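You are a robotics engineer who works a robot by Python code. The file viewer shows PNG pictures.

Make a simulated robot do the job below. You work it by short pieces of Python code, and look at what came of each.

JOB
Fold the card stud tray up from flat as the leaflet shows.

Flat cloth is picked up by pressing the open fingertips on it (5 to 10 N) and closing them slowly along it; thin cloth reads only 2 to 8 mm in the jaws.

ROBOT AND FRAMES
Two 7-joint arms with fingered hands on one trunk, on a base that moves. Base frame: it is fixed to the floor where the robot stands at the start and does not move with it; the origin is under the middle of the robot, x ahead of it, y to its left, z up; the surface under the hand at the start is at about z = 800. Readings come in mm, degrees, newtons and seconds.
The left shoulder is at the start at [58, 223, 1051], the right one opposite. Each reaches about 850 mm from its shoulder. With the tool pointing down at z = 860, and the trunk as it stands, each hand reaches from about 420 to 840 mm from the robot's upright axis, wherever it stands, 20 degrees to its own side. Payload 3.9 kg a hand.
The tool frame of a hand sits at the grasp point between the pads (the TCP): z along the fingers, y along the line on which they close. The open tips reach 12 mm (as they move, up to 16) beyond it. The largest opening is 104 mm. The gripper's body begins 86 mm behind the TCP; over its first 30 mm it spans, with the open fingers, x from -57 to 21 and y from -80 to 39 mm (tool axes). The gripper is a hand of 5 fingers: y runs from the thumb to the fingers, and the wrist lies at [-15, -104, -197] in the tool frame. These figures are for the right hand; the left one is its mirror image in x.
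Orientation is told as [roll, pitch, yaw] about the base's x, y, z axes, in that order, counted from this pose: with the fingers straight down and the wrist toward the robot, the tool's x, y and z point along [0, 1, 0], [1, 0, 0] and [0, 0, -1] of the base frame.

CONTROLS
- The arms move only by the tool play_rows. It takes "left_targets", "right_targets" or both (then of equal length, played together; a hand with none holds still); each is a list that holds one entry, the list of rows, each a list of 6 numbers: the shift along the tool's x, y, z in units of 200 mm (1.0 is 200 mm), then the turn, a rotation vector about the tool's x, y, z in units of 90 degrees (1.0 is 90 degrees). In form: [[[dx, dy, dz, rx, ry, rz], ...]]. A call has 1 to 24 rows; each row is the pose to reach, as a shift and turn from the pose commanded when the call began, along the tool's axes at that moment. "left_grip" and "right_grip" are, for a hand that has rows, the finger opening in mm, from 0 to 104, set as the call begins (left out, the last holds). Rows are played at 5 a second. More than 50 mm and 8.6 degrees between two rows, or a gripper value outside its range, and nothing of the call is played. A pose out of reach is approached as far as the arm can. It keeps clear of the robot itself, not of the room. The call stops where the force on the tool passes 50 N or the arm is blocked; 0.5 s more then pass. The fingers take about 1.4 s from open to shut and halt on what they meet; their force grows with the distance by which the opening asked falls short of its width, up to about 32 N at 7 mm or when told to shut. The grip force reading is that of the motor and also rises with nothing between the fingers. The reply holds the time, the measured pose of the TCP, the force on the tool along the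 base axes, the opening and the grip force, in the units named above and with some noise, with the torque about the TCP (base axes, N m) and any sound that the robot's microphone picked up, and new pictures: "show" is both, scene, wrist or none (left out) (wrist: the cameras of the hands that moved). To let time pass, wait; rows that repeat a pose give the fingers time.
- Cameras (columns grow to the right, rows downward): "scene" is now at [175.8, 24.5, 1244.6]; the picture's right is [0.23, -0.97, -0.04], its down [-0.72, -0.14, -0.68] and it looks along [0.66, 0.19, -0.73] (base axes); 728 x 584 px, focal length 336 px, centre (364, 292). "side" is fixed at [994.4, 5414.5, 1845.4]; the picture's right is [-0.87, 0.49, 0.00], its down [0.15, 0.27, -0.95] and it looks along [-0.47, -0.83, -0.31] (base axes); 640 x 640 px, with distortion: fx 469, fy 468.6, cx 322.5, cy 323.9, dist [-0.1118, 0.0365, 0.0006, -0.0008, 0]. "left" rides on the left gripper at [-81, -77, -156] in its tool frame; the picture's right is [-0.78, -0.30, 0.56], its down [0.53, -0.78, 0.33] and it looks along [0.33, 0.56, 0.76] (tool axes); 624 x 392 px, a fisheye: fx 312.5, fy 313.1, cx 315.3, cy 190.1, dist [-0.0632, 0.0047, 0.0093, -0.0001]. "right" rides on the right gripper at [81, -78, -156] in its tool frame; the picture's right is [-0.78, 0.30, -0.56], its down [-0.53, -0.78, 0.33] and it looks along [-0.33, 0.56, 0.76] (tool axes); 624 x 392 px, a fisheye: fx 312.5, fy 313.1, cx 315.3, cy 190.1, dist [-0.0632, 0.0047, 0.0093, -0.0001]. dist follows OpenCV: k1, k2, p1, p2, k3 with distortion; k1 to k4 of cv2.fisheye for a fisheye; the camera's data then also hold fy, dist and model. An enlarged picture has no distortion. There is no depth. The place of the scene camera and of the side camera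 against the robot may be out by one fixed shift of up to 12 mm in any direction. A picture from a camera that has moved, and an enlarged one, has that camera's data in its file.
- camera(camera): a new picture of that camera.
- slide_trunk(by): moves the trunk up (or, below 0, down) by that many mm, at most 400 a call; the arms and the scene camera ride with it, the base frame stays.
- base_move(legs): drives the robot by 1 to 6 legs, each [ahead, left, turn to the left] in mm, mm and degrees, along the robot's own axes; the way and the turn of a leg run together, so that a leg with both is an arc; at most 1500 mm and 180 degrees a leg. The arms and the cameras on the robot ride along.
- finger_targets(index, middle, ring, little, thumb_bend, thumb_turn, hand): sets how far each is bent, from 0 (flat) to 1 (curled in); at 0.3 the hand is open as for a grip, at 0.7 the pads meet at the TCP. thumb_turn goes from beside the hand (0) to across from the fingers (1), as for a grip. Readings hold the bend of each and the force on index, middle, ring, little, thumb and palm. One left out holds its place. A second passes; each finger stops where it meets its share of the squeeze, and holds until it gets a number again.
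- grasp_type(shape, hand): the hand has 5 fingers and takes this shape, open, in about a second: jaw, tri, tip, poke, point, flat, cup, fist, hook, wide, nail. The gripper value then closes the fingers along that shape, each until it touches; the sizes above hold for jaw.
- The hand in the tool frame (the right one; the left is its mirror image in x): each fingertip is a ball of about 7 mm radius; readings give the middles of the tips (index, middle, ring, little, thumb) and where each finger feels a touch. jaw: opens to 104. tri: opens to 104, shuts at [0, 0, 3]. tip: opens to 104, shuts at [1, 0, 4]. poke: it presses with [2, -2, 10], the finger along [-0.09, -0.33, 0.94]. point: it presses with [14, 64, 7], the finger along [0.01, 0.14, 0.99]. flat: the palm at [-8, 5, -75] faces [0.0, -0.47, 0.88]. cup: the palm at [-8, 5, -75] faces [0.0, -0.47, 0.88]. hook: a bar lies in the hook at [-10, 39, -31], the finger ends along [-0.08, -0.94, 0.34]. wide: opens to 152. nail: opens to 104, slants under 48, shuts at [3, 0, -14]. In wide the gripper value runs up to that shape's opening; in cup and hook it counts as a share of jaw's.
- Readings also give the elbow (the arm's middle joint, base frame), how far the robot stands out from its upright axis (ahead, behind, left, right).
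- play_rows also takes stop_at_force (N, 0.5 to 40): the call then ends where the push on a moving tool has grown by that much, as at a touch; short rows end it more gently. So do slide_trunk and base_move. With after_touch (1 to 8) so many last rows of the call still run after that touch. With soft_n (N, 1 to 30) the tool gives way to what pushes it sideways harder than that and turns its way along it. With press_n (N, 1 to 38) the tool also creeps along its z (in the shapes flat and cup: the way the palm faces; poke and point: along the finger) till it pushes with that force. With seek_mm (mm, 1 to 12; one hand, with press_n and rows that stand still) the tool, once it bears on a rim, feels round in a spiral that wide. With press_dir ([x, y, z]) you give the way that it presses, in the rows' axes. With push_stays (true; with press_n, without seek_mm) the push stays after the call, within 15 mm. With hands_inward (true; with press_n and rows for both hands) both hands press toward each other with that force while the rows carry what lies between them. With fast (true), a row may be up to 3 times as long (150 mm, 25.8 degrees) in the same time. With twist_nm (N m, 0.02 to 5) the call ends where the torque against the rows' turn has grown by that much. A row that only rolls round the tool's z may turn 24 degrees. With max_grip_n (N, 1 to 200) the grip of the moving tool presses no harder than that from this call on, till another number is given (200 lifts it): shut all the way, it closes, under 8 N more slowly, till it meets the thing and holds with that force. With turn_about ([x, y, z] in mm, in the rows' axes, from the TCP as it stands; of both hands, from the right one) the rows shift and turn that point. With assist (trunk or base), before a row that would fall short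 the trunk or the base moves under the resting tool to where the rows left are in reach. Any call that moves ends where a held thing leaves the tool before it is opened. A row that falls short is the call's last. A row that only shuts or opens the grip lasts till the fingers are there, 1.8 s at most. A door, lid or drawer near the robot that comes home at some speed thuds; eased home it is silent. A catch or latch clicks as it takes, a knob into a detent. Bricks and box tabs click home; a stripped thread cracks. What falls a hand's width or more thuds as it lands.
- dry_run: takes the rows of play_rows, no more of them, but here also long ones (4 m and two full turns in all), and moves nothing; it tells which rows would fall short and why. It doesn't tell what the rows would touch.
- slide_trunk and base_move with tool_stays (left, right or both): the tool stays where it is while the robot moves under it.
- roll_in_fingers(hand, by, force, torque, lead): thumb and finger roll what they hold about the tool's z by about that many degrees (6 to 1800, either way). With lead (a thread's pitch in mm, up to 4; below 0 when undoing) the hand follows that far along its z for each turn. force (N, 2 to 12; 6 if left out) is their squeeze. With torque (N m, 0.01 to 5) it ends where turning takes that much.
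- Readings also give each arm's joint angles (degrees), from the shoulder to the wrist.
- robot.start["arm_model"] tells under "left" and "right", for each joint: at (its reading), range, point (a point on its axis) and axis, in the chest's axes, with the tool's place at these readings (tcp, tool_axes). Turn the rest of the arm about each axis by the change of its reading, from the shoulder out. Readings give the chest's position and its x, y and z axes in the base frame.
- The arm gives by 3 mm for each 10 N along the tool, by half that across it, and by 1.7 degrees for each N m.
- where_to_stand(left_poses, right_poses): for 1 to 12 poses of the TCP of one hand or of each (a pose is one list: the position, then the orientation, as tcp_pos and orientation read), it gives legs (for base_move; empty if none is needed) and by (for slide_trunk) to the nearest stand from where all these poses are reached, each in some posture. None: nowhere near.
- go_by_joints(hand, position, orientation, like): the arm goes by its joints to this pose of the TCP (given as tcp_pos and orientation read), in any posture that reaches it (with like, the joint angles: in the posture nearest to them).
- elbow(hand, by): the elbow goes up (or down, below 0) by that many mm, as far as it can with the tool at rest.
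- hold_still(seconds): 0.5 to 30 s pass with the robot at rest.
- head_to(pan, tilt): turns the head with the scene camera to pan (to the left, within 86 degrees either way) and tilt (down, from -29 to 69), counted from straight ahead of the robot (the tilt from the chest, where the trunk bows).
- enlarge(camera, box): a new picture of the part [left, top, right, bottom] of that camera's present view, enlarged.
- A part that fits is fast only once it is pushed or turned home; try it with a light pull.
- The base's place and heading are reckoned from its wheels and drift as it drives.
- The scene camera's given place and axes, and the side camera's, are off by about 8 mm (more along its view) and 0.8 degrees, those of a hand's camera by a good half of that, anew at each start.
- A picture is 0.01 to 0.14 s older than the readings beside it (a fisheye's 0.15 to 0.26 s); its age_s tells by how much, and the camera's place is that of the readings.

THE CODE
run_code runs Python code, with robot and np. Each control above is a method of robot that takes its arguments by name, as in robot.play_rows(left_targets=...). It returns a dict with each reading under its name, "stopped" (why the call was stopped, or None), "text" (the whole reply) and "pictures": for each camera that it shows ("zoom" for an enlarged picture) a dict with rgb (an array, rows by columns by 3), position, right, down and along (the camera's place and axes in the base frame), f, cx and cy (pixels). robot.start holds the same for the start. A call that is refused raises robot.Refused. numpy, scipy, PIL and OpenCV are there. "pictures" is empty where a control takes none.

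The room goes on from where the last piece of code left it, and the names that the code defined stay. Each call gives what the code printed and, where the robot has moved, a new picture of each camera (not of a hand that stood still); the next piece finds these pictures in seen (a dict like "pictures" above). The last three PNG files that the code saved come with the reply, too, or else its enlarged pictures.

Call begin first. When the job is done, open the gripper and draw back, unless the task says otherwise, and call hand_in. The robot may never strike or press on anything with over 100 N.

Request:
begin()

```text
The code runs in /workdir/runs/start0.
clock: 0.0
left_tcp_pos: [454.2, 243.6, 1019.8]
left_orientation: [0.0, 0.1, 0.0]
left_contact_force: [-0.8, 0.5, 0.3]
left_ft_torque: [-0.01, -0.03, -0.01]
left_opening: 103.6
left_grasp_force: 0.0
left_shape: jaw
left_bend: [0.3, 0.3, 0.3, 0.3, 0.3, 0.97]
left_finger forces: [0.0, 0.0, 0.0, 0.0, 0.0, 0.0]
left_fingertips: [[-6.2, 57.5, 3.9], [10.7, 58.8, 4.2], [28.1, 60.1, -0.3], [43.4, 56.9, -19.1], [-0.3, -59.4, 2.0]]
left_joint angles: [84.5, 49.9, -33.5, 122.9, 68.6, -115.2, 52.1]
left_elbow: [273.4, 463.5, 1009.0]
right_tcp_pos: [503.1, -238.8, 1120.1]
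right_orientation: [-0.1, 0.0, 0.0]
right_contact_force: [-0.4, -0.1, -0.9]
right_ft_torque: [0.01, -0.02, 0.01]
right_opening: 103.5
right_grasp_force: 0.1
right_shape: jaw
right_bend: [0.3, 0.3, 0.3, 0.3, 0.3, 0.97]
right_finger forces: [0.1, 0.1, 0.0, 0.0, 0.1, 0.1]
right_fingertips: [[5.9, 58.6, 2.4], [-10.4, 59.1, 3.8], [-28.4, 59.1, -0.4], [-42.8, 57.0, -19.2], [0.0, -58.9, 2.1]]
right_joint angles: [106.4, 43.1, -45.4, 101.1, 71.3, -115.3, 45.2]
right_elbow: [304.6, -438.2, 1092.2]
trunk travel left (down, up): [-175.0, 216.0]
robot x, y, heading: [-2.2, -0.1, -0.1]
stands out: [578.0, 424.0, 546.0, 517.0]
chest position: [19.5, -0.5, 1056.5]
chest axes: [[0.9857, 0.0, -0.1684], [0.0, 1.0, -0.0001], [0.1684, 0.0001, 0.9857]]
head pan, tilt: [13.5, 37.5]
at 0 s; pictures: scene, right, left, side
```

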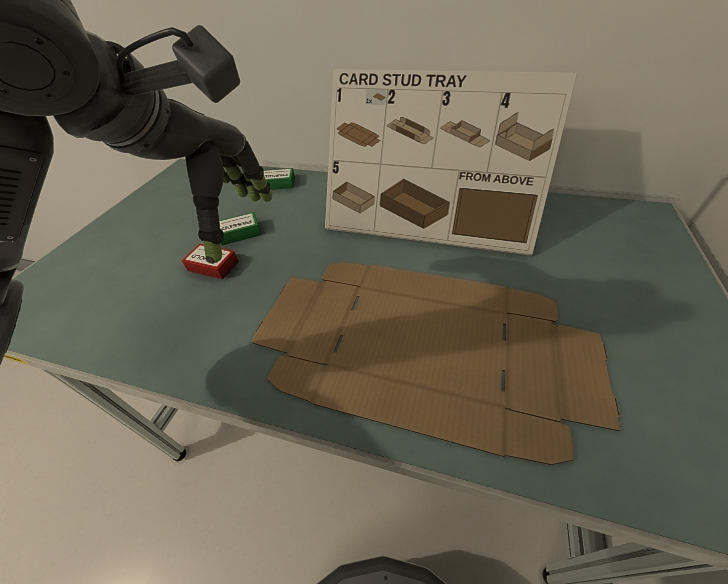

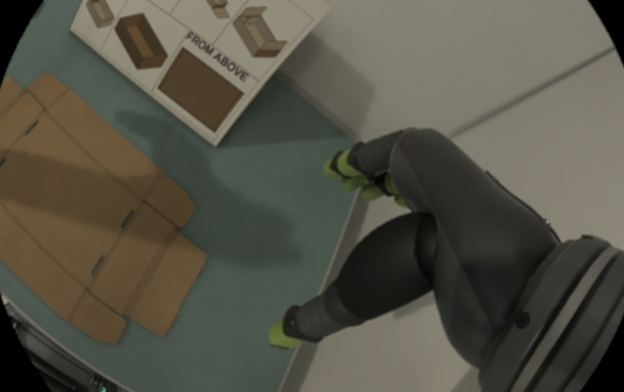

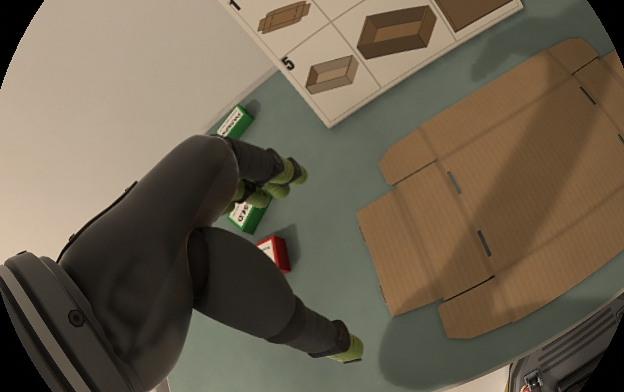

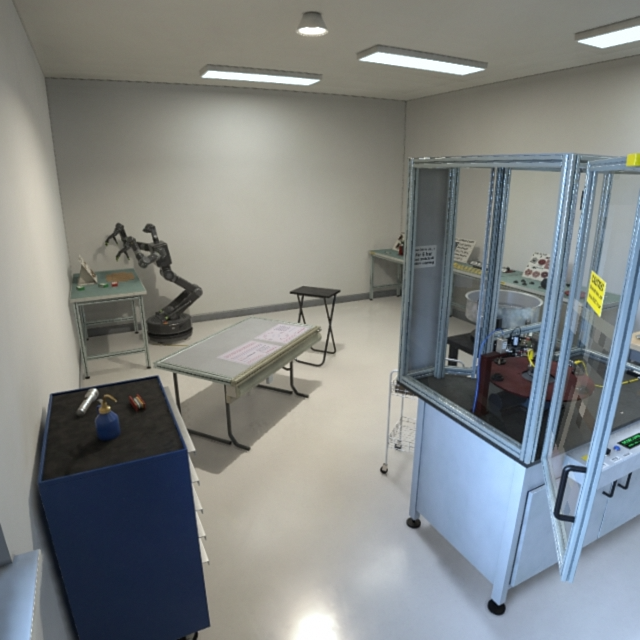

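```python
from PIL import Image
import cv2
def save(p,name):
    Image.fromarray(p['rgb'] if isinstance(p,dict) else p).save(name)
r=robot.enlarge(camera='scene',box=[320,60,580,260]); save(r['pictures']['zoom'],'a.png')
print(r['text'])
r=robot.enlarge(camera='scene',box=[325,85,445,175]); save(r['pictures']['zoom'],'b.png')
r=robot.enlarge(camera='scene',box=[435,85,565,175]); save(r['pictures']['zoom'],'c.png')
print(robot.start.keys())
print(robot.start['arm_model'])
```

```text
2.80 times; it has an f, cx and cy of its own
dict_keys(['stopped', 'text', 'clock', 'left_tcp_pos', 'left_orientation', 'left_contact_force', 'left_ft_torque', 'left_opening', 'left_grasp_force', 'left_shape', 'left_bend', 'left_finger forces', 'left_fingertips', 'left_joint angles', 'left_elbow', 'right_tcp_pos', 'right_orientation', 'right_contact_force', 'right_ft_torque', 'right_opening', 'right_grasp_force', 'right_shape', 'right_bend', 'right_finger forces', 'right_fingertips', 'right_joint angles', 'right_elbow', 'trunk travel left (down, up)', 'robot x, y, heading', 'stands out', 'chest position', 'chest axes', 'head pan, tilt', 'pictures', 'arm_model'])
{'left': {'at': [84.47, 49.89, -33.5, 122.88, 68.59, -115.25, 52.14], 'range': [[-66.0, 170.0], [-23.0, 147.0], [-147.0, 147.0], [2.0, 144.0], [-164.0, 164.0], [-115.0, 115.0], [-172.0, 172.0]], 'point': [[37.9, 153.4, 0.4], [37.9, 222.9, 0.4], [101.0, 298.1, -5.6], [258.0, 466.4, -3.7], [281.1, 406.3, 71.3], [295.6, 259.5, 214.5], [335.7, 259.5, 176.8]], 'axis': [[0.0, -1.0, -0.0001], [0.0945, -0.0001, 0.9955], [-0.6414, -0.7648, 0.0608], [0.5828, -0.5372, -0.6098], [-0.0708, 0.7139, -0.6966], [-0.541, -0.6142, -0.5745], [-0.7277, -0.0004, 0.6859]], 'slides': [False, False, False, False, False, False, False], 'tcp': [431.8, 244.5,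 37.7], 'tool_axes': [[-0.0008, 1.0, -0.0002], [0.9857, 0.0008, 0.1684], [0.1684, -0.0001, -0.9857]]}, 'right': {'at': [106.43, 43.09, -45.37, 101.09, 71.26, -115.26, 45.2], 'range': [[-66.0, 170.0], [-23.0, 147.0], [-147.0, 147.0], [2.0, 144.0], [-164.0, 164.0], [-115.0, 115.0], [-172.0, 172.0]], 'point': [[37.9, -153.7, 0.4], [37.9, -223.2, 0.4], [106.7, -290.3, 20.8], [272.6, -436.6, 84.7], [299.6, -385.9, 165.1], [325.6, -254.0, 320.7], [365.6, -254.0, 283.0]], 'axis': [[0.0, -1.0, -0.0001], [0.2847, 0.0001, -0.9586], [0.7001, -0.6831, 0.2079], [-0.6627, -0.5131, 0.5455], [0.1263, 0.6414, 0.7568], [0.4862, -0.705, 0.5163], [0.7281, 0.0001, -0.6855]], 'slides': [False, False, False, False, False, False, False], 'tcp': [461.8, -239.0, 144.0], 'tool_axes': [[0.0003, 1.0, 0.0004], [0.9856, -0.0004, 0.1689], [0.1689, 0.0004, -0.9856]]}}
at 0 s; pictures: a.png, b.png, c.png
```

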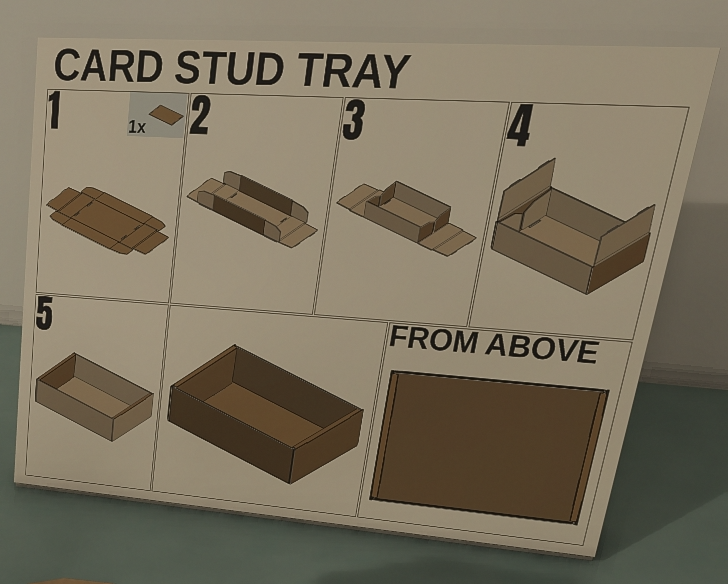

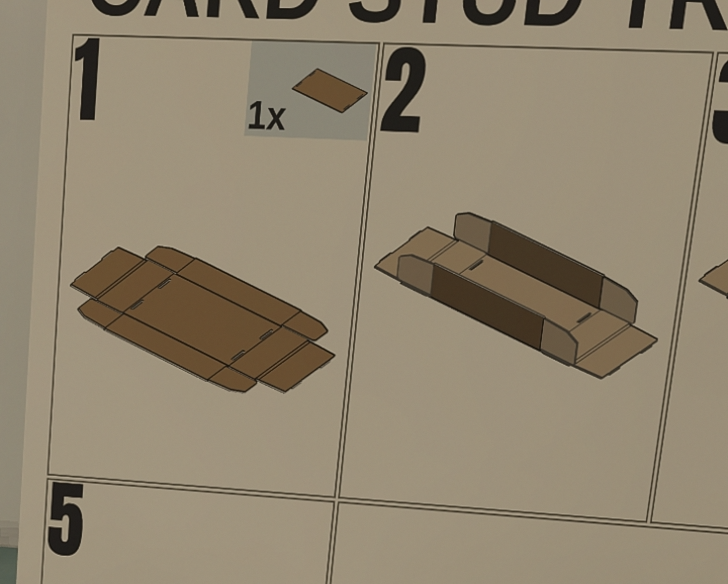

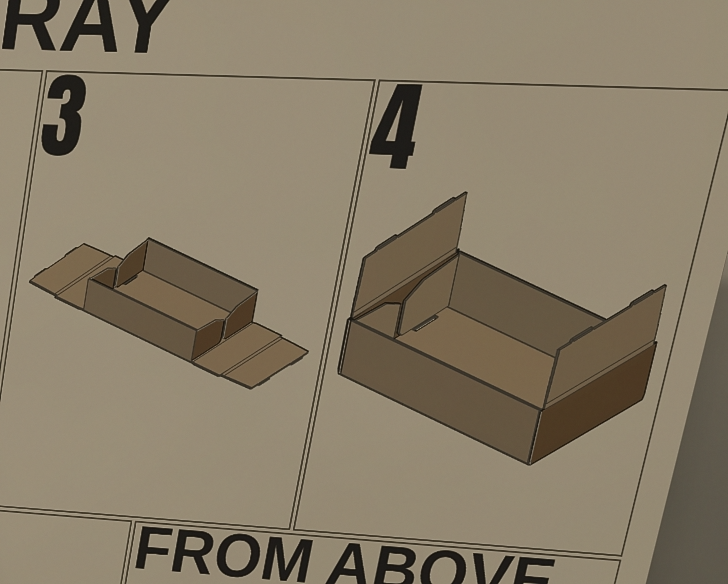

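```python
r=robot.enlarge(camera='scene',box=[240,240,440,400]); save(r['pictures']['zoom'],'a.png'); zA=r['pictures']['zoom']
r=robot.enlarge(camera='scene',box=[430,280,650,470]); save(r['pictures']['zoom'],'b.png'); zB=r['pictures']['zoom']
r=robot.enlarge(camera='scene',box=[325,160,545,250]); save(r['pictures']['zoom'],'c.png')
for z in (zA,zB, robot.start['pictures']['scene'], robot.start['pictures']['left']):
    print({k:v for k,v in z.items() if k!='rgb'}, z['rgb'].shape)
```

```text
{'position': array([ 175.8,   24.5, 1244.6]), 'right': array([ 0.2302, -0.9723, -0.0392]), 'down': array([-0.7166, -0.1421, -0.6829]), 'along': array([ 0.6584,  0.1853, -0.7295]), 'f': 1222.6, 'cx': 451.4, 'cy': 190.1, 'age_s': 0.122} (584, 728, 3)
{'position': array([ 175.8,   24.5, 1244.6]), 'right': array([ 0.2302, -0.9723, -0.0392]), 'down': array([-0.7166, -0.1421, -0.6829]), 'along': array([ 0.6584,  0.1853, -0.7295]), 'f': 1032.4, 'cx': -177.0, 'cy': 36.9, 'age_s': 0.122} (584, 728, 3)
{'position': array([ 175.8,   24.5, 1244.6]), 'right': array([ 0.2302, -0.9723, -0.0392]), 'down': array([-0.7166, -0.1421, -0.6829]), 'along': array([ 0.6584,  0.1853, -0.7295]), 'f': 335.9, 'cx': 364.0, 'cy': 292.0, 'age_s': 0.122} (584, 728, 3)
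{'position': array([ 376. ,  163.2, 1175.3]), 'right': array([-0.2951, -0.7764, -0.5568]), 'down': array([-0.7784,  0.5333, -0.3311]), 'along': array([ 0.5541,  0.3357, -0.7618]), 'f': 312.5, 'cx': 315.3, 'cy': 190.1, 'fy': 313.1, 'dist': array([-0.0632,  0.0047,  0.0093, -0.0001]), 'model': 'fisheye', 'age_s': 0.221} (392, 624, 3)
at 0 s; pictures: a.png, b.png, c.png
```

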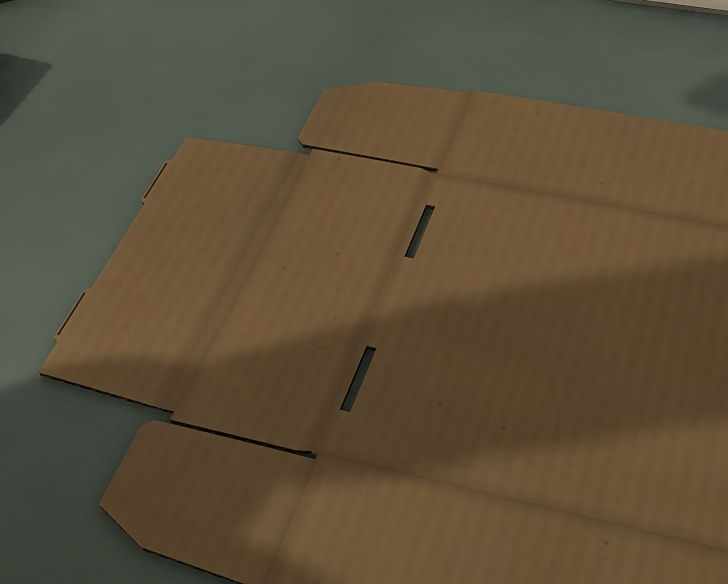

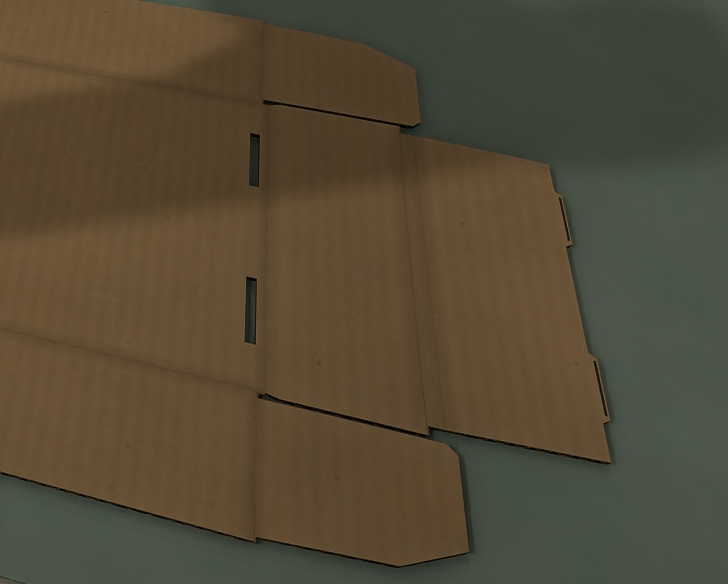

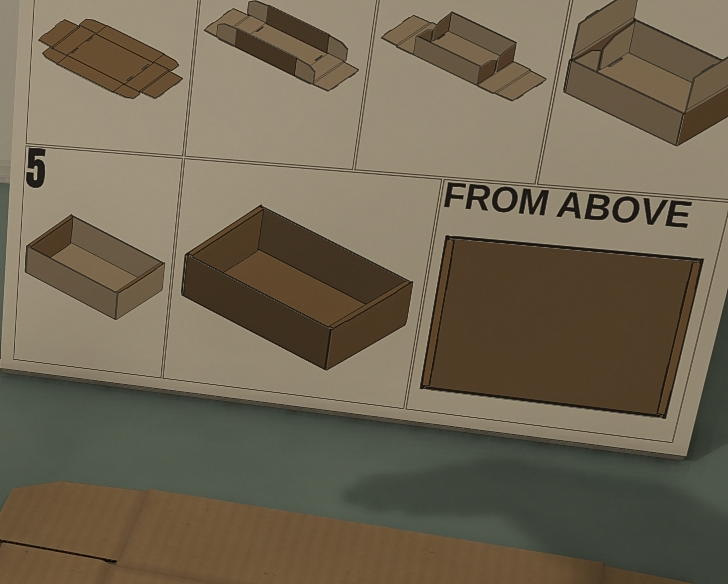

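```python
np.set_printoptions(precision=1,suppress=True,linewidth=160)
def ray(p,u,v):
    if p.get('model')=='fisheye':
        K=np.array([[p['f'],0,p['cx']],[0,p['fy'],p['cy']],[0,0,1.]])
        x,y=cv2.fisheye.undistortPoints(np.array([[[u,v]]],float),K,np.array(p['dist'],float))[0,0]
    else:
        x=(u-p['cx'])/p['f']; y=(v-p['cy'])/p.get('fy',p['f'])
    d=np.array(p['right'])*x+np.array(p['down'])*y+np.array(p['along'])
    return np.array(p['position'],float),d/np.linalg.norm(d)
def onz(p,u,v,z=803):
    o,d=ray(p,u,v); return o+d*(z-o[2])/d[2]
def proj(p,P):
    P=np.atleast_2d(np.array(P,float))-np.array(p['position'])
    c=np.stack([P@np.array(p['right']),P@np.array(p['down']),P@np.array(p['along'])],1)
    if p.get('model')=='fisheye':
        r=np.hypot(c[:,0],c[:,1]); th=np.arctan2(r,c[:,2]); k=p['dist']
        td=th*(1+k[0]*th**2+k[1]*th**4+k[2]*th**6+k[3]*th**8)
        return np.stack([p['cx']+p['f']*td*c[:,0]/r,p['cy']+p['fy']*td*c[:,1]/r],1)
    return np.stack([p['cx']+p['f']*c[:,0]/c[:,2],p['cy']+p.get('fy',p['f'])*c[:,1]/c[:,2]],1)
def tri(obs):
    A=np.zeros((3,3));b=np.zeros(3)
    for p,u,v in obs:
        o,d=ray(p,u,v);M=np.eye(3)-np.outer(d,d);A+=M;b+=M@o
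    X=np.linalg.solve(A,b)
    return X,[round(float(np.linalg.norm(np.cross(X-ray(p,u,v)[0],ray(p,u,v)[1]))),1) for p,u,v in obs]
A={'floor FL':(437,172),'floor NL':(316,455),'far wall top L':(472,92),'earFL tip1':(375,82),'earFL tip2':(325,89),'earFL 3':(299,141),'endL top far':(311,151),'endL top near':(172,420),'flapL far':(188,138),'flapL near':(40,374),'tabL1a':(167,160),'tabL1b':(142,201),'tabL2a':(85,290),'tabL2b':(55,338),'slotL1a':(431,206),'slotL1b':(409,257),'slotL2a':(371,348),'slotL2b':(346,410),'earNL1':(142,426),'earNL2':(100,503),'earNL3':(143,548)}
B={'floor FR':(264,102),'floor NR':(259,396),'far wall top R':(264,22),'near wall top R':(255,541),'earFR1':(362,43),'earFR2':(415,68),'earFR3':(421,122),'endR top far':(400,128),'endR top near':(429,434),'strip far':(415,136),'strip near':(445,431),'flapR far':(548,164),'flapR near':(611,462),'tabR1a':(562,195),'tabR1b':(572,245),'tabR2a':(598,360),'tabR2b':(610,420),'slotR1a':(255,134),'slotR1b':(254,186),'slotR2a':(251,278),'slotR2b':(250,343),'earNR1':(458,455),'earNR2':(469,551),'earNR3':(400,566)}
for k,v in A.items(): print(k,onz(zA,*v))
for k,v in B.items(): print(k,onz(zB,*v))
S=robot.start['pictures']['scene']
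for k,v in {'table near L':(8,352),'table near R':(727,563),'table far R':(673,203),'table far L':(180,160),'leaflet L':(325,229),'leaflet R':(533,254),'red':(210,270),'green':(240,236)}.items(): print(k,onz(S,*v,800))
L=robot.start['pictures']['left'];R=robot.start['pictures']['right']
print(tri([(zA,437,172),(L,437,161)]),tri([(zA,316,455),(L,494,277)]),tri([(zB,264,102),(R,144,201)]))
```

```text
floor FL [585.1 146.6 803. ]
floor NL [417.4 157.1 803. ]
far wall top L [646.4 142.4 803. ]
earFL tip1 [644.4 195.8 803. ]
earFL tip2 [633.8 220.9 803. ]
earFL 3 [592.9 222.3 803. ]
endL top far [587.1 213.8 803. ]
endL top near [420.8 222.6 803. ]
flapL far [583.8 280.3 803. ]
flapL near [430.9 289.3 803. ]
tabL1a [566.5 285.  803. ]
tabL1b [537.1 286.2 803. ]
tabL2a [478.9 290.  803. ]
tabL2b [450.4 291.5 803. ]
slotL1a [562. 144. 803.]
slotL1b [528.4 146.4 803. ]
slotL2a [474.2 149.6 803. ]
slotL2b [440.9 151.2 803. ]
earNL1 [415.4 234.  803. ]
earNL2 [378.  236.3 803. ]
earNL3 [363.4 211.3 803. ]
floor FR [ 573.9 -109.2  803. ]
floor NR [403.1 -98.9 803. ]
far wall top R [ 635.8 -112.2  803. ]
near wall top R [341.4 -94.5 803. ]
earFR1 [ 629.3 -164.8  803. ]
earFR2 [ 615.3 -190.7  803. ]
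earFR3 [ 576.  -188.3  803. ]
endR top far [ 569.6 -177.2  803. ]
endR top near [ 401.1 -166.9  803. ]
strip far [ 565.6 -183.9  803. ]
strip near [ 403.8 -173.6  803. ]
flapR far [ 560.  -245.9  803. ]
flapR near [ 404.5 -236.6  803. ]
tabR1a [ 541.2 -248.2  803. ]
tabR1b [ 511.6 -246.1  803. ]
tabR2a [ 451.4 -242.9  803. ]
tabR2b [ 423.4 -240.9  803. ]
slotR1a [ 550.5 -103.6  803. ]
slotR1b [ 516.2 -101.6  803. ]
slotR2a [461.9 -97.9 803. ]
slotR2b [427.8 -96.1 803. ]
earNR1 [ 394.3 -177.1  803. ]
earNR2 [ 355.7 -174.8  803. ]
earNR3 [ 344.1 -148.3  803. ]
table near L [333.  677.9 800. ]
table near R [ 286.4 -304.9  800. ]
table far R [ 982.  -486.2  800. ]
table far L [998.8 806.9 800. ]
leaflet L [746.4 266.5 800. ]
leaflet R [ 741.7 -165.9  800. ]
red [575.7 451.5 800. ]
green [688.2 444.5 800. ]
(array([568.6, 145.2, 817.1]), [3.8, 3.8]) (array([404. , 154.3, 823.2]), [4.0, 4.0]) (array([ 563.3, -105.2,  815.2]), [0.5, 0.5])
at 0 s; pictures: none, as the robot has not moved
```

```python
from scipy.spatial.transform import Rotation as Rot, Slerp
R0=np.array([[0,1,0],[1,0,0],[0,0,-1.]]).T
def ori2R(o): return Rot.from_euler('xyz',o,degrees=True).as_matrix()@R0
def R2ori(R): return Rot.from_matrix(R@R0.T).as_euler('xyz',degrees=True)
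last=dict(robot.start)
cmd={h:(np.array(last[h+'_tcp_pos'],float),ori2R(last[h+'_orientation'])) for h in('left','right')}
def upd(r):
    for k,v in r.items():
        if k!='pictures': last[k]=v
    return r
def meas(h): return np.array(last[h+'_tcp_pos'],float),ori2R(last[h+'_orientation'])
def sync(h=None):
    for k in ([h] if h else ['left','right']): cmd[k]=meas(k)
def row(h,p,R):
    p0,Rr=cmd[h]
    return list(Rr.T@(np.array(p)-p0)/200)+list(Rot.from_matrix(Rr.T@R).as_rotvec(degrees=True)/90)
def interp(a,b,n):
    sl=Slerp([0,1],Rot.from_matrix([a[1],b[1]]))
    return [(a[0]+(b[0]-a[0])*t, sl(t).as_matrix()) for t in np.arange(1,n+1)/n]
def nsteps(a,b,step=35,ang=7):
    return max(1,int(np.ceil(np.linalg.norm(b[0]-a[0])/step)),int(np.ceil(np.degrees(Rot.from_matrix(a[1].T@b[1]).magnitude())/ang)))
def st(h=None):
    for k in ([h] if h else ['left','right']):
        print(k[0].upper(),'p',np.array(last[k+'_tcp_pos']),'o',np.array(last[k+'_orientation']),'F',np.array(last[k+'_contact_force']),'ff',last[k+'_finger forces'],'op',last[k+'_opening'],'err',meas(k)[0]-cmd[k][0])
def play(paths,**kw):
    # paths: dict hand-> list of poses (equal length)
    n=len(next(iter(paths.values())))
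    r=None
    for i in range(0,n,24):
        a={h+'_targets':[[row(h,*q) for q in P[i:i+24]]] for h,P in paths.items()}
        r=upd(robot.play_rows(**a,**kw))
        for h,P in paths.items(): cmd[h]=P[min(i+23,n-1)]
        if r['stopped']:
            print('STOPPED:',r['stopped'])
            for h in paths: sync(h)
            break
        if 'press_n' in kw or 'soft_n' in kw:
            for h in paths: sync(h)
    extra=[l for l in r['text'].split('\n') if not any(l.startswith(s) for s in('left_','right_','clock','trunk','robot x','stands','chest','head'))]
    if extra: print(extra)
    return r
def P(p,o): return (np.array(p,float), ori2R(o) if np.ndim(o)==1 else np.array(o))
def go(left=None,right=None,step=35,ang=7,**kw):
    T={h:q for h,q in(('left',left),('right',right)) if q is not None}
    n=max(nsteps(cmd[h],q,step,ang) for h,q in T.items())
    return play({h:interp(cmd[h],q,n) for h,q in T.items()},**kw)
def dry(h,poses):
    r=robot.dry_run(**{h+'_targets':[[row(h,*q) for q in poses]]}); print(r['text'])
def zoom(cam,box,name):
    z=robot.enlarge(camera=cam,box=box)['pictures']['zoom']; save(z,name); return z
z=zoom('scene',[520,390,640,480],'a.png')
z=zoom('scene',[245,310,345,410],'b.png')
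z=zoom('side',[55,205,215,365],'c.png')
```

```text
at 0 s; pictures: a.png, b.png, c.png
```

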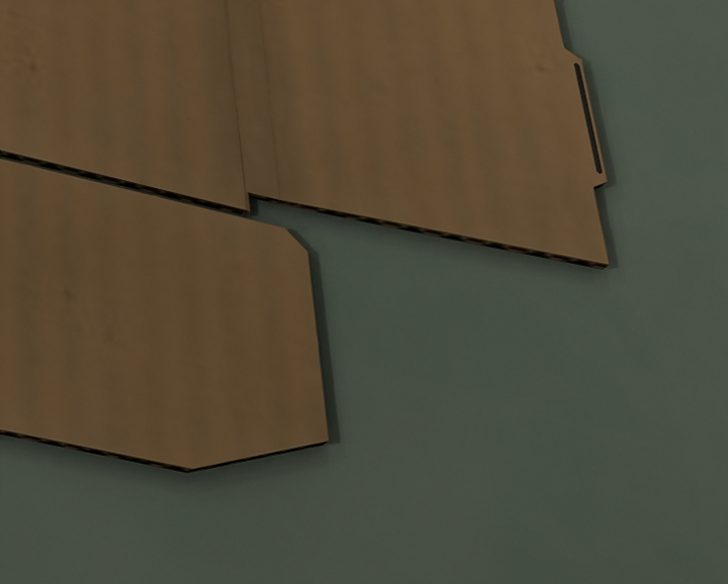

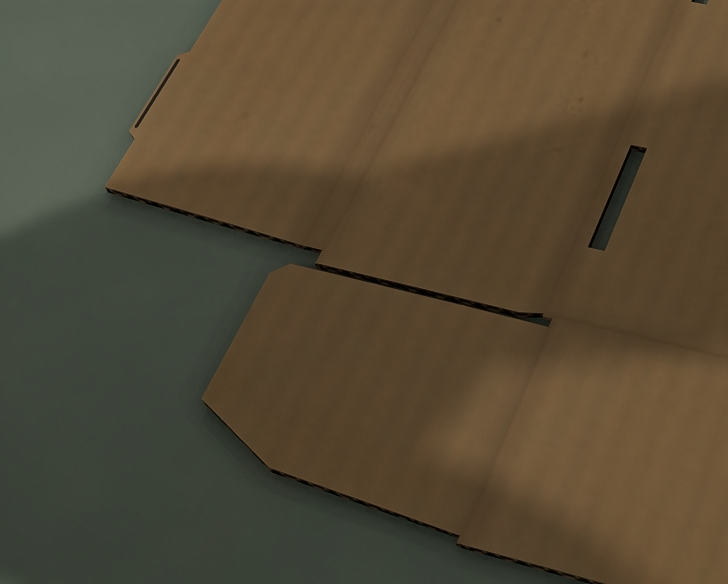

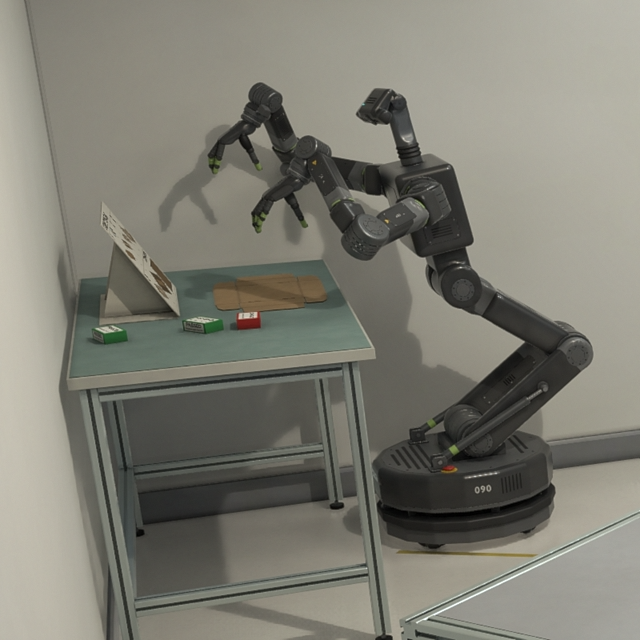

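```python
for sh in ['point','nail','tip','hook','flat','poke']:
    r=upd(robot.grasp_type(shape=sh,hand='right'))
    print(sh,r['right_bend'],r['right_fingertips'],r['right_opening'])
r=upd(robot.grasp_type(shape='poke',hand='left'))
r=upd(robot.grasp_type(shape='nail',hand='right'))
r=play({'right':[cmd['right']]*3},right_grip=30)
print(r['text'])
r=upd(robot.head_to(pan=0,tilt=40))
z=zoom('side',[85,215,165,295],'c.png')
```

```text
point [0.26, 0.97, 0.98, 0.97, 0.99, 0.59] [[13.5, 65.0, -0.8], [-9.4, -8.5, -51.9], [-25.1, -10.7, -59.9], [-37.5, -10.3, -62.2], [18.8, 34.0, -27.3]] 0.0
nail [0.31, 0.93, 0.96, 0.97, 0.34, 0.97] [[1.4, 57.7, 1.8], [-9.6, -4.0, -48.6], [-25.3, -7.6, -57.5], [-35.3, -9.7, -62.8], [1.4, -56.1, 2.7]] 91.9
tip [0.31, 0.93, 0.95, 0.96, 0.35, 0.97] [[1.4, 57.7, 1.8], [-9.1, -4.4, -47.3], [-25.6, -7.6, -54.7], [-36.8, -7.9, -61.8], [-0.3, -58.1, 0.6]] 90.6
hook [0.57, 0.5, 0.57, 0.62, 0.77, 0.17] [[7.8, 35.4, -14.4], [-9.7, 38.8, -8.1], [-27.7, 32.6, -15.2], [-47.6, 25.1, -29.4], [48.3, 49.2, -42.8]] 40.1
flat [0.05, 0.03, 0.02, 0.07, 0.32, 0.05] [[11.1, 92.3, -21.0], [-10.7, 101.7, -15.7], [-33.1, 95.7, -21.8], [-53.5, 72.2, -33.8], [42.0, 56.6, -45.9]] 96.2
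poke [0.67, 0.9, 0.92, 0.93, 1.0, 0.94] [[1.9, 6.2, 4.9], [-9.4, -3.7, -41.7], [-25.2, -8.9, -49.1], [-37.7, -7.9, -58.1], [11.5, 0.9, -37.7]] 0.1
["right joints allow a turn about the tool's z of: [110.0, -110.0]"]
clock: 12.2
left_tcp_pos: [454.3, 243.5, 1019.8]
left_orientation: [0.0, 0.2, 0.0]
left_contact_force: [-0.8, -0.3, -1.1]
left_mean force: [-0.05, 0.06, -0.01]
left_ft_torque: [0.03, -0.04, -0.02]
left_opening: 0.1
left_grasp_force: 0.0
left_shape: poke
left_bend: [0.73, 0.93, 0.95, 0.96, 1.0, 0.88]
left_finger forces: [0.1, 0.1, 0.0, 0.0, 0.1, 0.1]
left_fingertips: [[-4.1, -7.3, 0.0], [9.6, -3.6, -47.0], [25.2, -6.7, -54.4], [36.8, -9.1, -60.5], [-15.4, 2.5, -35.5]]
left_joint angles: [84.5, 49.9, -33.5, 122.8, 68.6, -115.3, 52.1]
left_elbow: [273.4, 463.5, 1009.0]
right_tcp_pos: [501.4, -237.8, 1120.4]
right_orientation: [-0.1, 0.0, 0.0]
right_contact_force: [-0.1, -0.1, 0.0]
right_mean force: [0.02, -0.02, -0.03]
right_ft_torque: [-0.03, -0.05, -0.03]
right_opening: 29.9
right_grasp_force: 0.1
right_shape: nail
right_bend: [0.7, 0.93, 0.95, 0.96, 0.5, 1.0]
right_finger forces: [0.1, 0.0, 0.1, 0.0, 0.0, 0.0]
right_fingertips: [[1.8, 22.0, -14.2], [-9.2, -3.8, -47.5], [-24.9, -7.4, -54.8], [-35.7, -7.5, -62.3], [1.8, -23.0, -15.5]]
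right_joint angles: [106.5, 43.1, -45.3, 101.0, 71.4, -115.4, 45.2]
right_elbow: [301.5, -433.6, 1093.9]
right joints allow a turn about the tool's z of: [110.0, -110.0]
trunk travel left (down, up): [-175.0, 216.0]
robot x, y, heading: [-2.2, -0.1, -0.1]
stands out: [565.0, 424.0, 546.0, 517.0]
chest position: [19.5, -0.5, 1056.5]
chest axes: [[0.9857, 0.0, -0.1684], [0.0, 1.0, -0.0001], [0.1684, 0.0001, 0.9857]]
head pan, tilt: [13.5, 37.5]
at 13 s; pictures: scene, right, left, side, c.png
```

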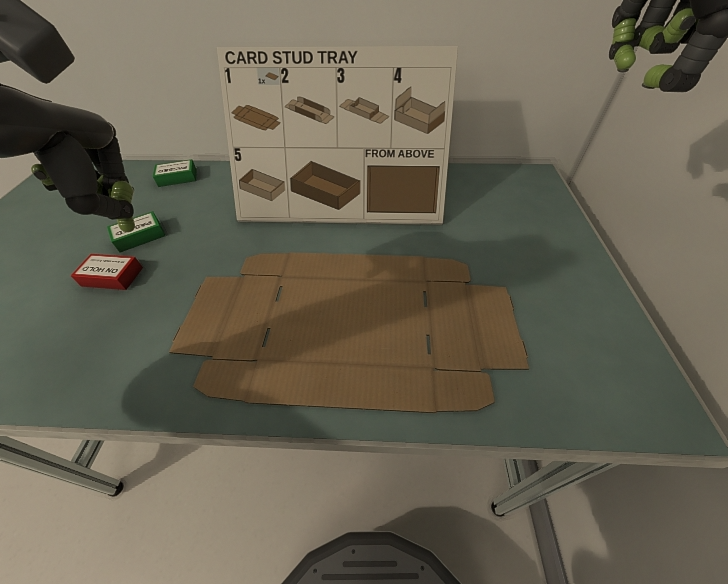

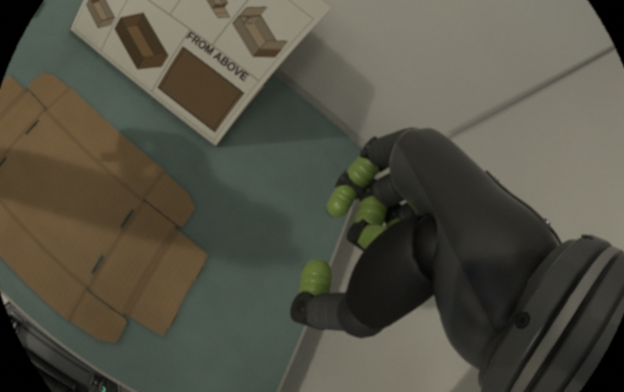

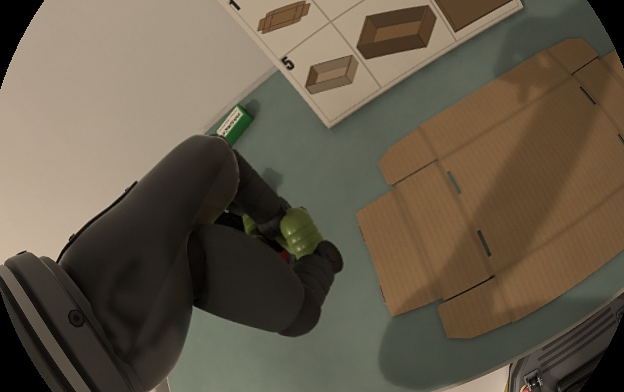

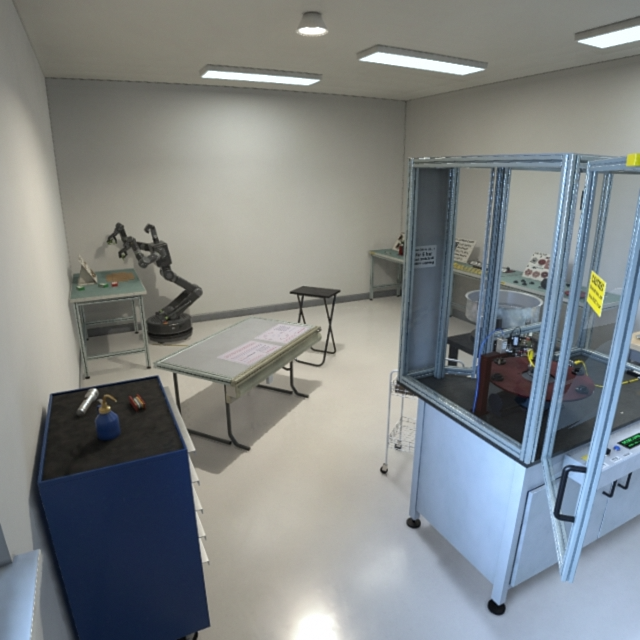

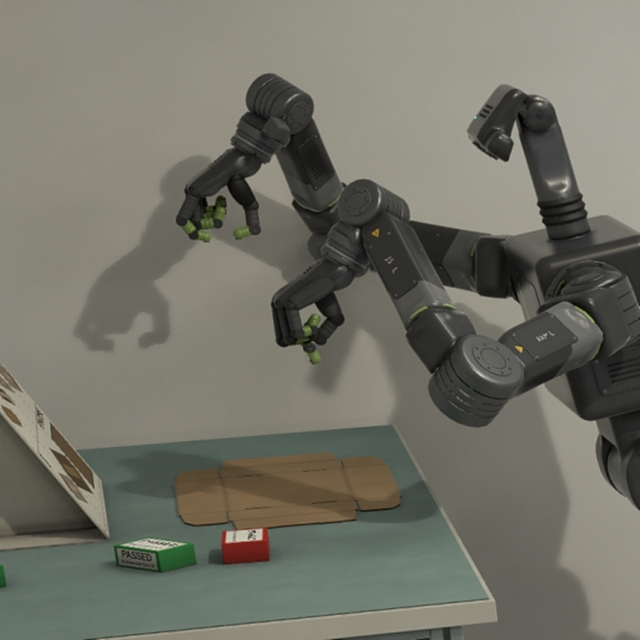

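```python
S=seen['scene']
print([onz(S,*q,800) for q in [(556,163),(727,418),(727,458),(10,428),(240,222),(443,223),(217,47),(457,46)]])
dry('left',[P([500,100,900],[0,0,-45]),P([500,100,812],[0,0,-45]),P([500,100,812],[0,0,-75])])
dry('right',[P([560,-60,900],[0,0,0]),P([640,-60,812],[0,0,0]),P([400,-60,812],[0,0,0]),P([400,-60,812],[0,0,30]),P([370,-60,812],[0,0,60])])
```

```text
[array([ 977.4, -489. ,  800. ]), array([ 332.5, -473.1,  800. ]), array([ 284.4, -439.4,  800. ]), array([320.5, 452. , 800. ]), array([739. , 257.7, 800. ]), array([ 735.5, -164.6,  800. ]), array([1987. ,  657.3,  800. ]), array([2002.9, -421.5,  800. ])]
every row is in reach
left fingertips at the last pose, as now bent (base frame): [[494.0, 107.0, 813.0], [507.0, 107.0, 860.0], [522.0, 114.0, 868.0], [533.0, 119.0, 874.0], [485.0, 95.0, 848.0]]
every row is in reach
right fingertips at the last pose, as now bent (base frame): [[377.0, -39.0, 827.0], [373.0, -67.0, 860.0], [386.0, -78.0, 868.0], [395.0, -84.0, 875.0], [354.0, -78.0, 828.0]]
at 13 s; pictures: scene, side
```

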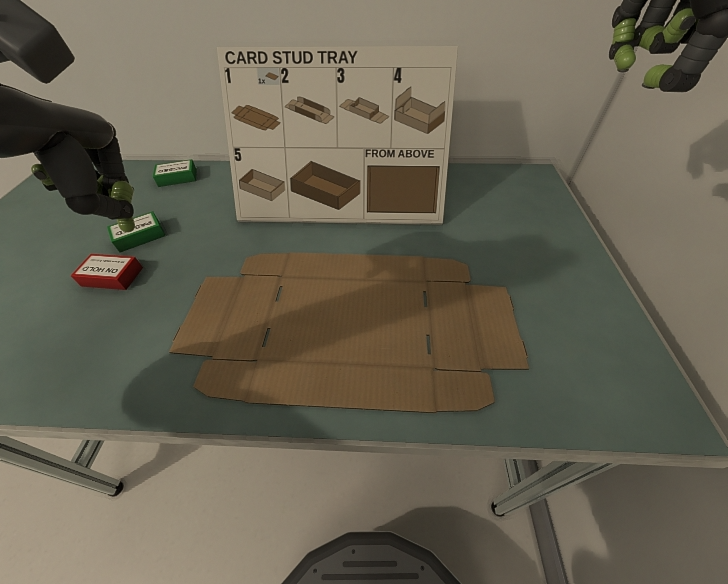

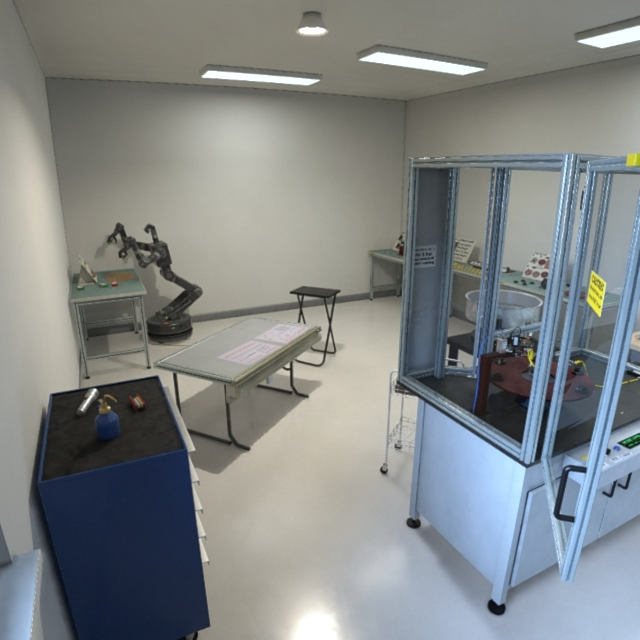

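```python
def tips(h):
    p,R=meas(h); return p+np.array(last[h+'_fingertips'])@R.T
go(left=P([500,100,900],[0,0,-45])); st('left')
go(left=P([500,100,845],[0,0,-45]),step=15); st('left')
r=go(left=P([500,100,800],[0,0,-45]),step=3,stop_at_force=2.5); st('left'); print(tips('left'))
r=upd(robot.hold_still(seconds=1)); print(r['text'])
```

```text
["left joints allow a turn about the tool's z of: [180.0, -170.0]"]
L p [497.9 102.4 900.6] o [  0.1  -0.1 -44.7] F [0.7 0.1 0.4] ff [0.0, 0.1, 0.0, 0.1, 0.0, 0.1] op 0.1 err [-2.1  2.4  0.6]
["left joints allow a turn about the tool's z of: [180.0, -150.0]"]
L p [499.4 101.7 845.4] o [  0.1  -0.1 -44.7] F [-0.1  0.2  0.5] ff [0.0, 0.1, 0.0, 0.0, 0.0, 0.0] op 0.1 err [-0.6  1.7  0.4]
STOPPED: stopped in row 14 (left hand): the force on the tool changed by as much as was asked; the commanded pose now lies on the row's line, as far along as the tool got
["left joints allow a turn about the tool's z of: [180.0, -150.0]", "stopped in row 14 (left hand): the force on the tool changed by as much as was asked; the commanded pose now lies on the row's line, as far along as the tool got"]
L p [499.6 100.9 811.9] o [  0.1  -0.1 -44.7] F [-2.1  2.   5.9] ff [6.6, 0.1, 0.0, 0.0, 0.0, 0.1] op 0.1 err [0. 0. 0.]
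[[493.  102.6 810.9]
 [503.7 110.3 858.9]
 [512.4 123.5 866.3]
 [518.9 133.5 872.4]
 [490.3  90.5 847.3]]
clock: 21.2
left_tcp_pos: [497.9, 100.6, 811.6]
left_orientation: [0.0, -0.2, -44.7]
left_contact_force: [-1.5, 0.8, 5.9]
left_mean force: [-2.32, 1.27, 6.13]
left_ft_torque: [-0.02, 0.05, -0.02]
left_opening: 0.1
left_grasp_force: 0.0
left_shape: poke
left_bend: [0.71, 0.93, 0.95, 0.96, 1.0, 1.0]
left_finger forces: [5.7, 0.1, 0.0, 0.0, 0.0, 0.0]
left_fingertips: [[-1.2, 0.2, 3.1], [9.6, -3.6, -47.0], [25.2, -6.7, -54.4], [36.8, -9.1, -60.5], [-5.6, -2.3, -41.2]]
left_touch: [[-4.6, 4.2, 10.3], -, -, -, -]
left_joint angles: [64.6, 40.8, -53.0, 113.5, 60.1, -74.5, 15.2]
left_elbow: [275.4, 425.4, 912.2]
right_tcp_pos: [500.2, -239.0, 1120.4]
right_orientation: [-0.1, 0.0, 0.0]
right_contact_force: [0.0, 0.0, -0.3]
right_mean force: [-0.01, 0.18, 0.19]
right_ft_torque: [-0.04, 0.01, 0.04]
right_opening: 29.9
right_grasp_force: 0.0
right_shape: nail
right_bend: [0.7, 0.93, 0.95, 0.96, 0.5, 1.0]
right_finger forces: [0.0, 0.0, 0.0, 0.1, 0.0, 0.0]
right_fingertips: [[1.8, 22.0, -14.2], [-9.2, -3.8, -47.5], [-24.9, -7.4, -54.8], [-35.7, -7.5, -62.3], [1.8, -23.0, -15.5]]
right_joint angles: [106.6, 43.1, -45.3, 101.0, 71.4, -115.5, 45.2]
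right_elbow: [304.7, -436.1, 1097.8]
trunk travel left (down, up): [-175.0, 217.0]
robot x, y, heading: [-2.2, -0.1, -0.1]
stands out: [564.0, 424.0, 501.0, 517.0]
chest position: [19.3, -0.6, 1056.9]
chest axes: [[0.9858, 0.0, -0.168], [0.0, 1.0, 0.0003], [0.168, -0.0003, 0.9858]]
head pan, tilt: [-0.1, 40.1]
at 21 s; pictures: scene, left, side
```

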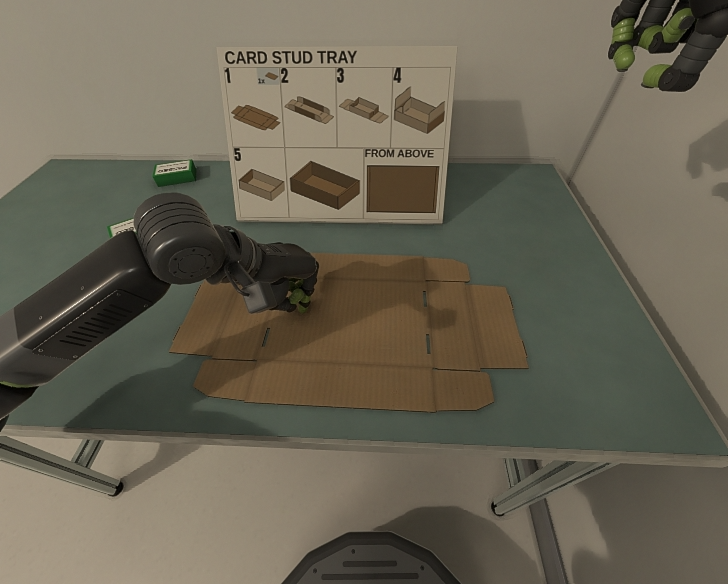

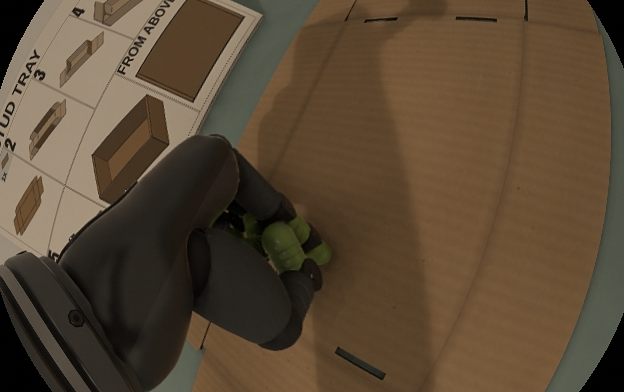

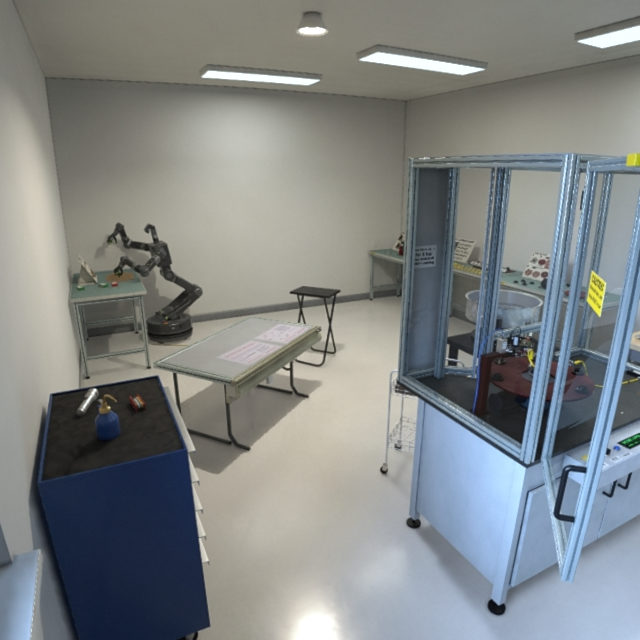

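```python
L=seen['left'];S=seen['scene']
z1=zoom('left',[300,320,420,392],'a.png')
z2=zoom('left',[330,0,624,110],'b.png')
z3=zoom('scene',[230,240,540,420],'c.png')
for q in [(337,351),(384,376),(365,20),(397,19),(457,18),(497,20),(526,19),(346,20),(610,180),(590,275),(260,130)]: print(q,onz(L,*q,803))
```

```text
(337, 351) [465.1 155.7 803. ]
(384, 376) [431.2 157.  803. ]
(365, 20) [ 539.4 -106.7  803. ]
(397, 19) [ 504.5 -102.5  803. ]
(457, 18) [448.3 -99.4 803. ]
(497, 20) [413.8 -97.5 803. ]
(526, 19) [ 389.1 -100.9  803. ]
(346, 20) [ 563.2 -111.6  803. ]
(610, 180) [332.4  21.3 803. ]
(590, 275) [337.9  73.9 803. ]
(260, 130) [611.6  19.2 803. ]
at 21 s; pictures: a.png, b.png, c.png
```

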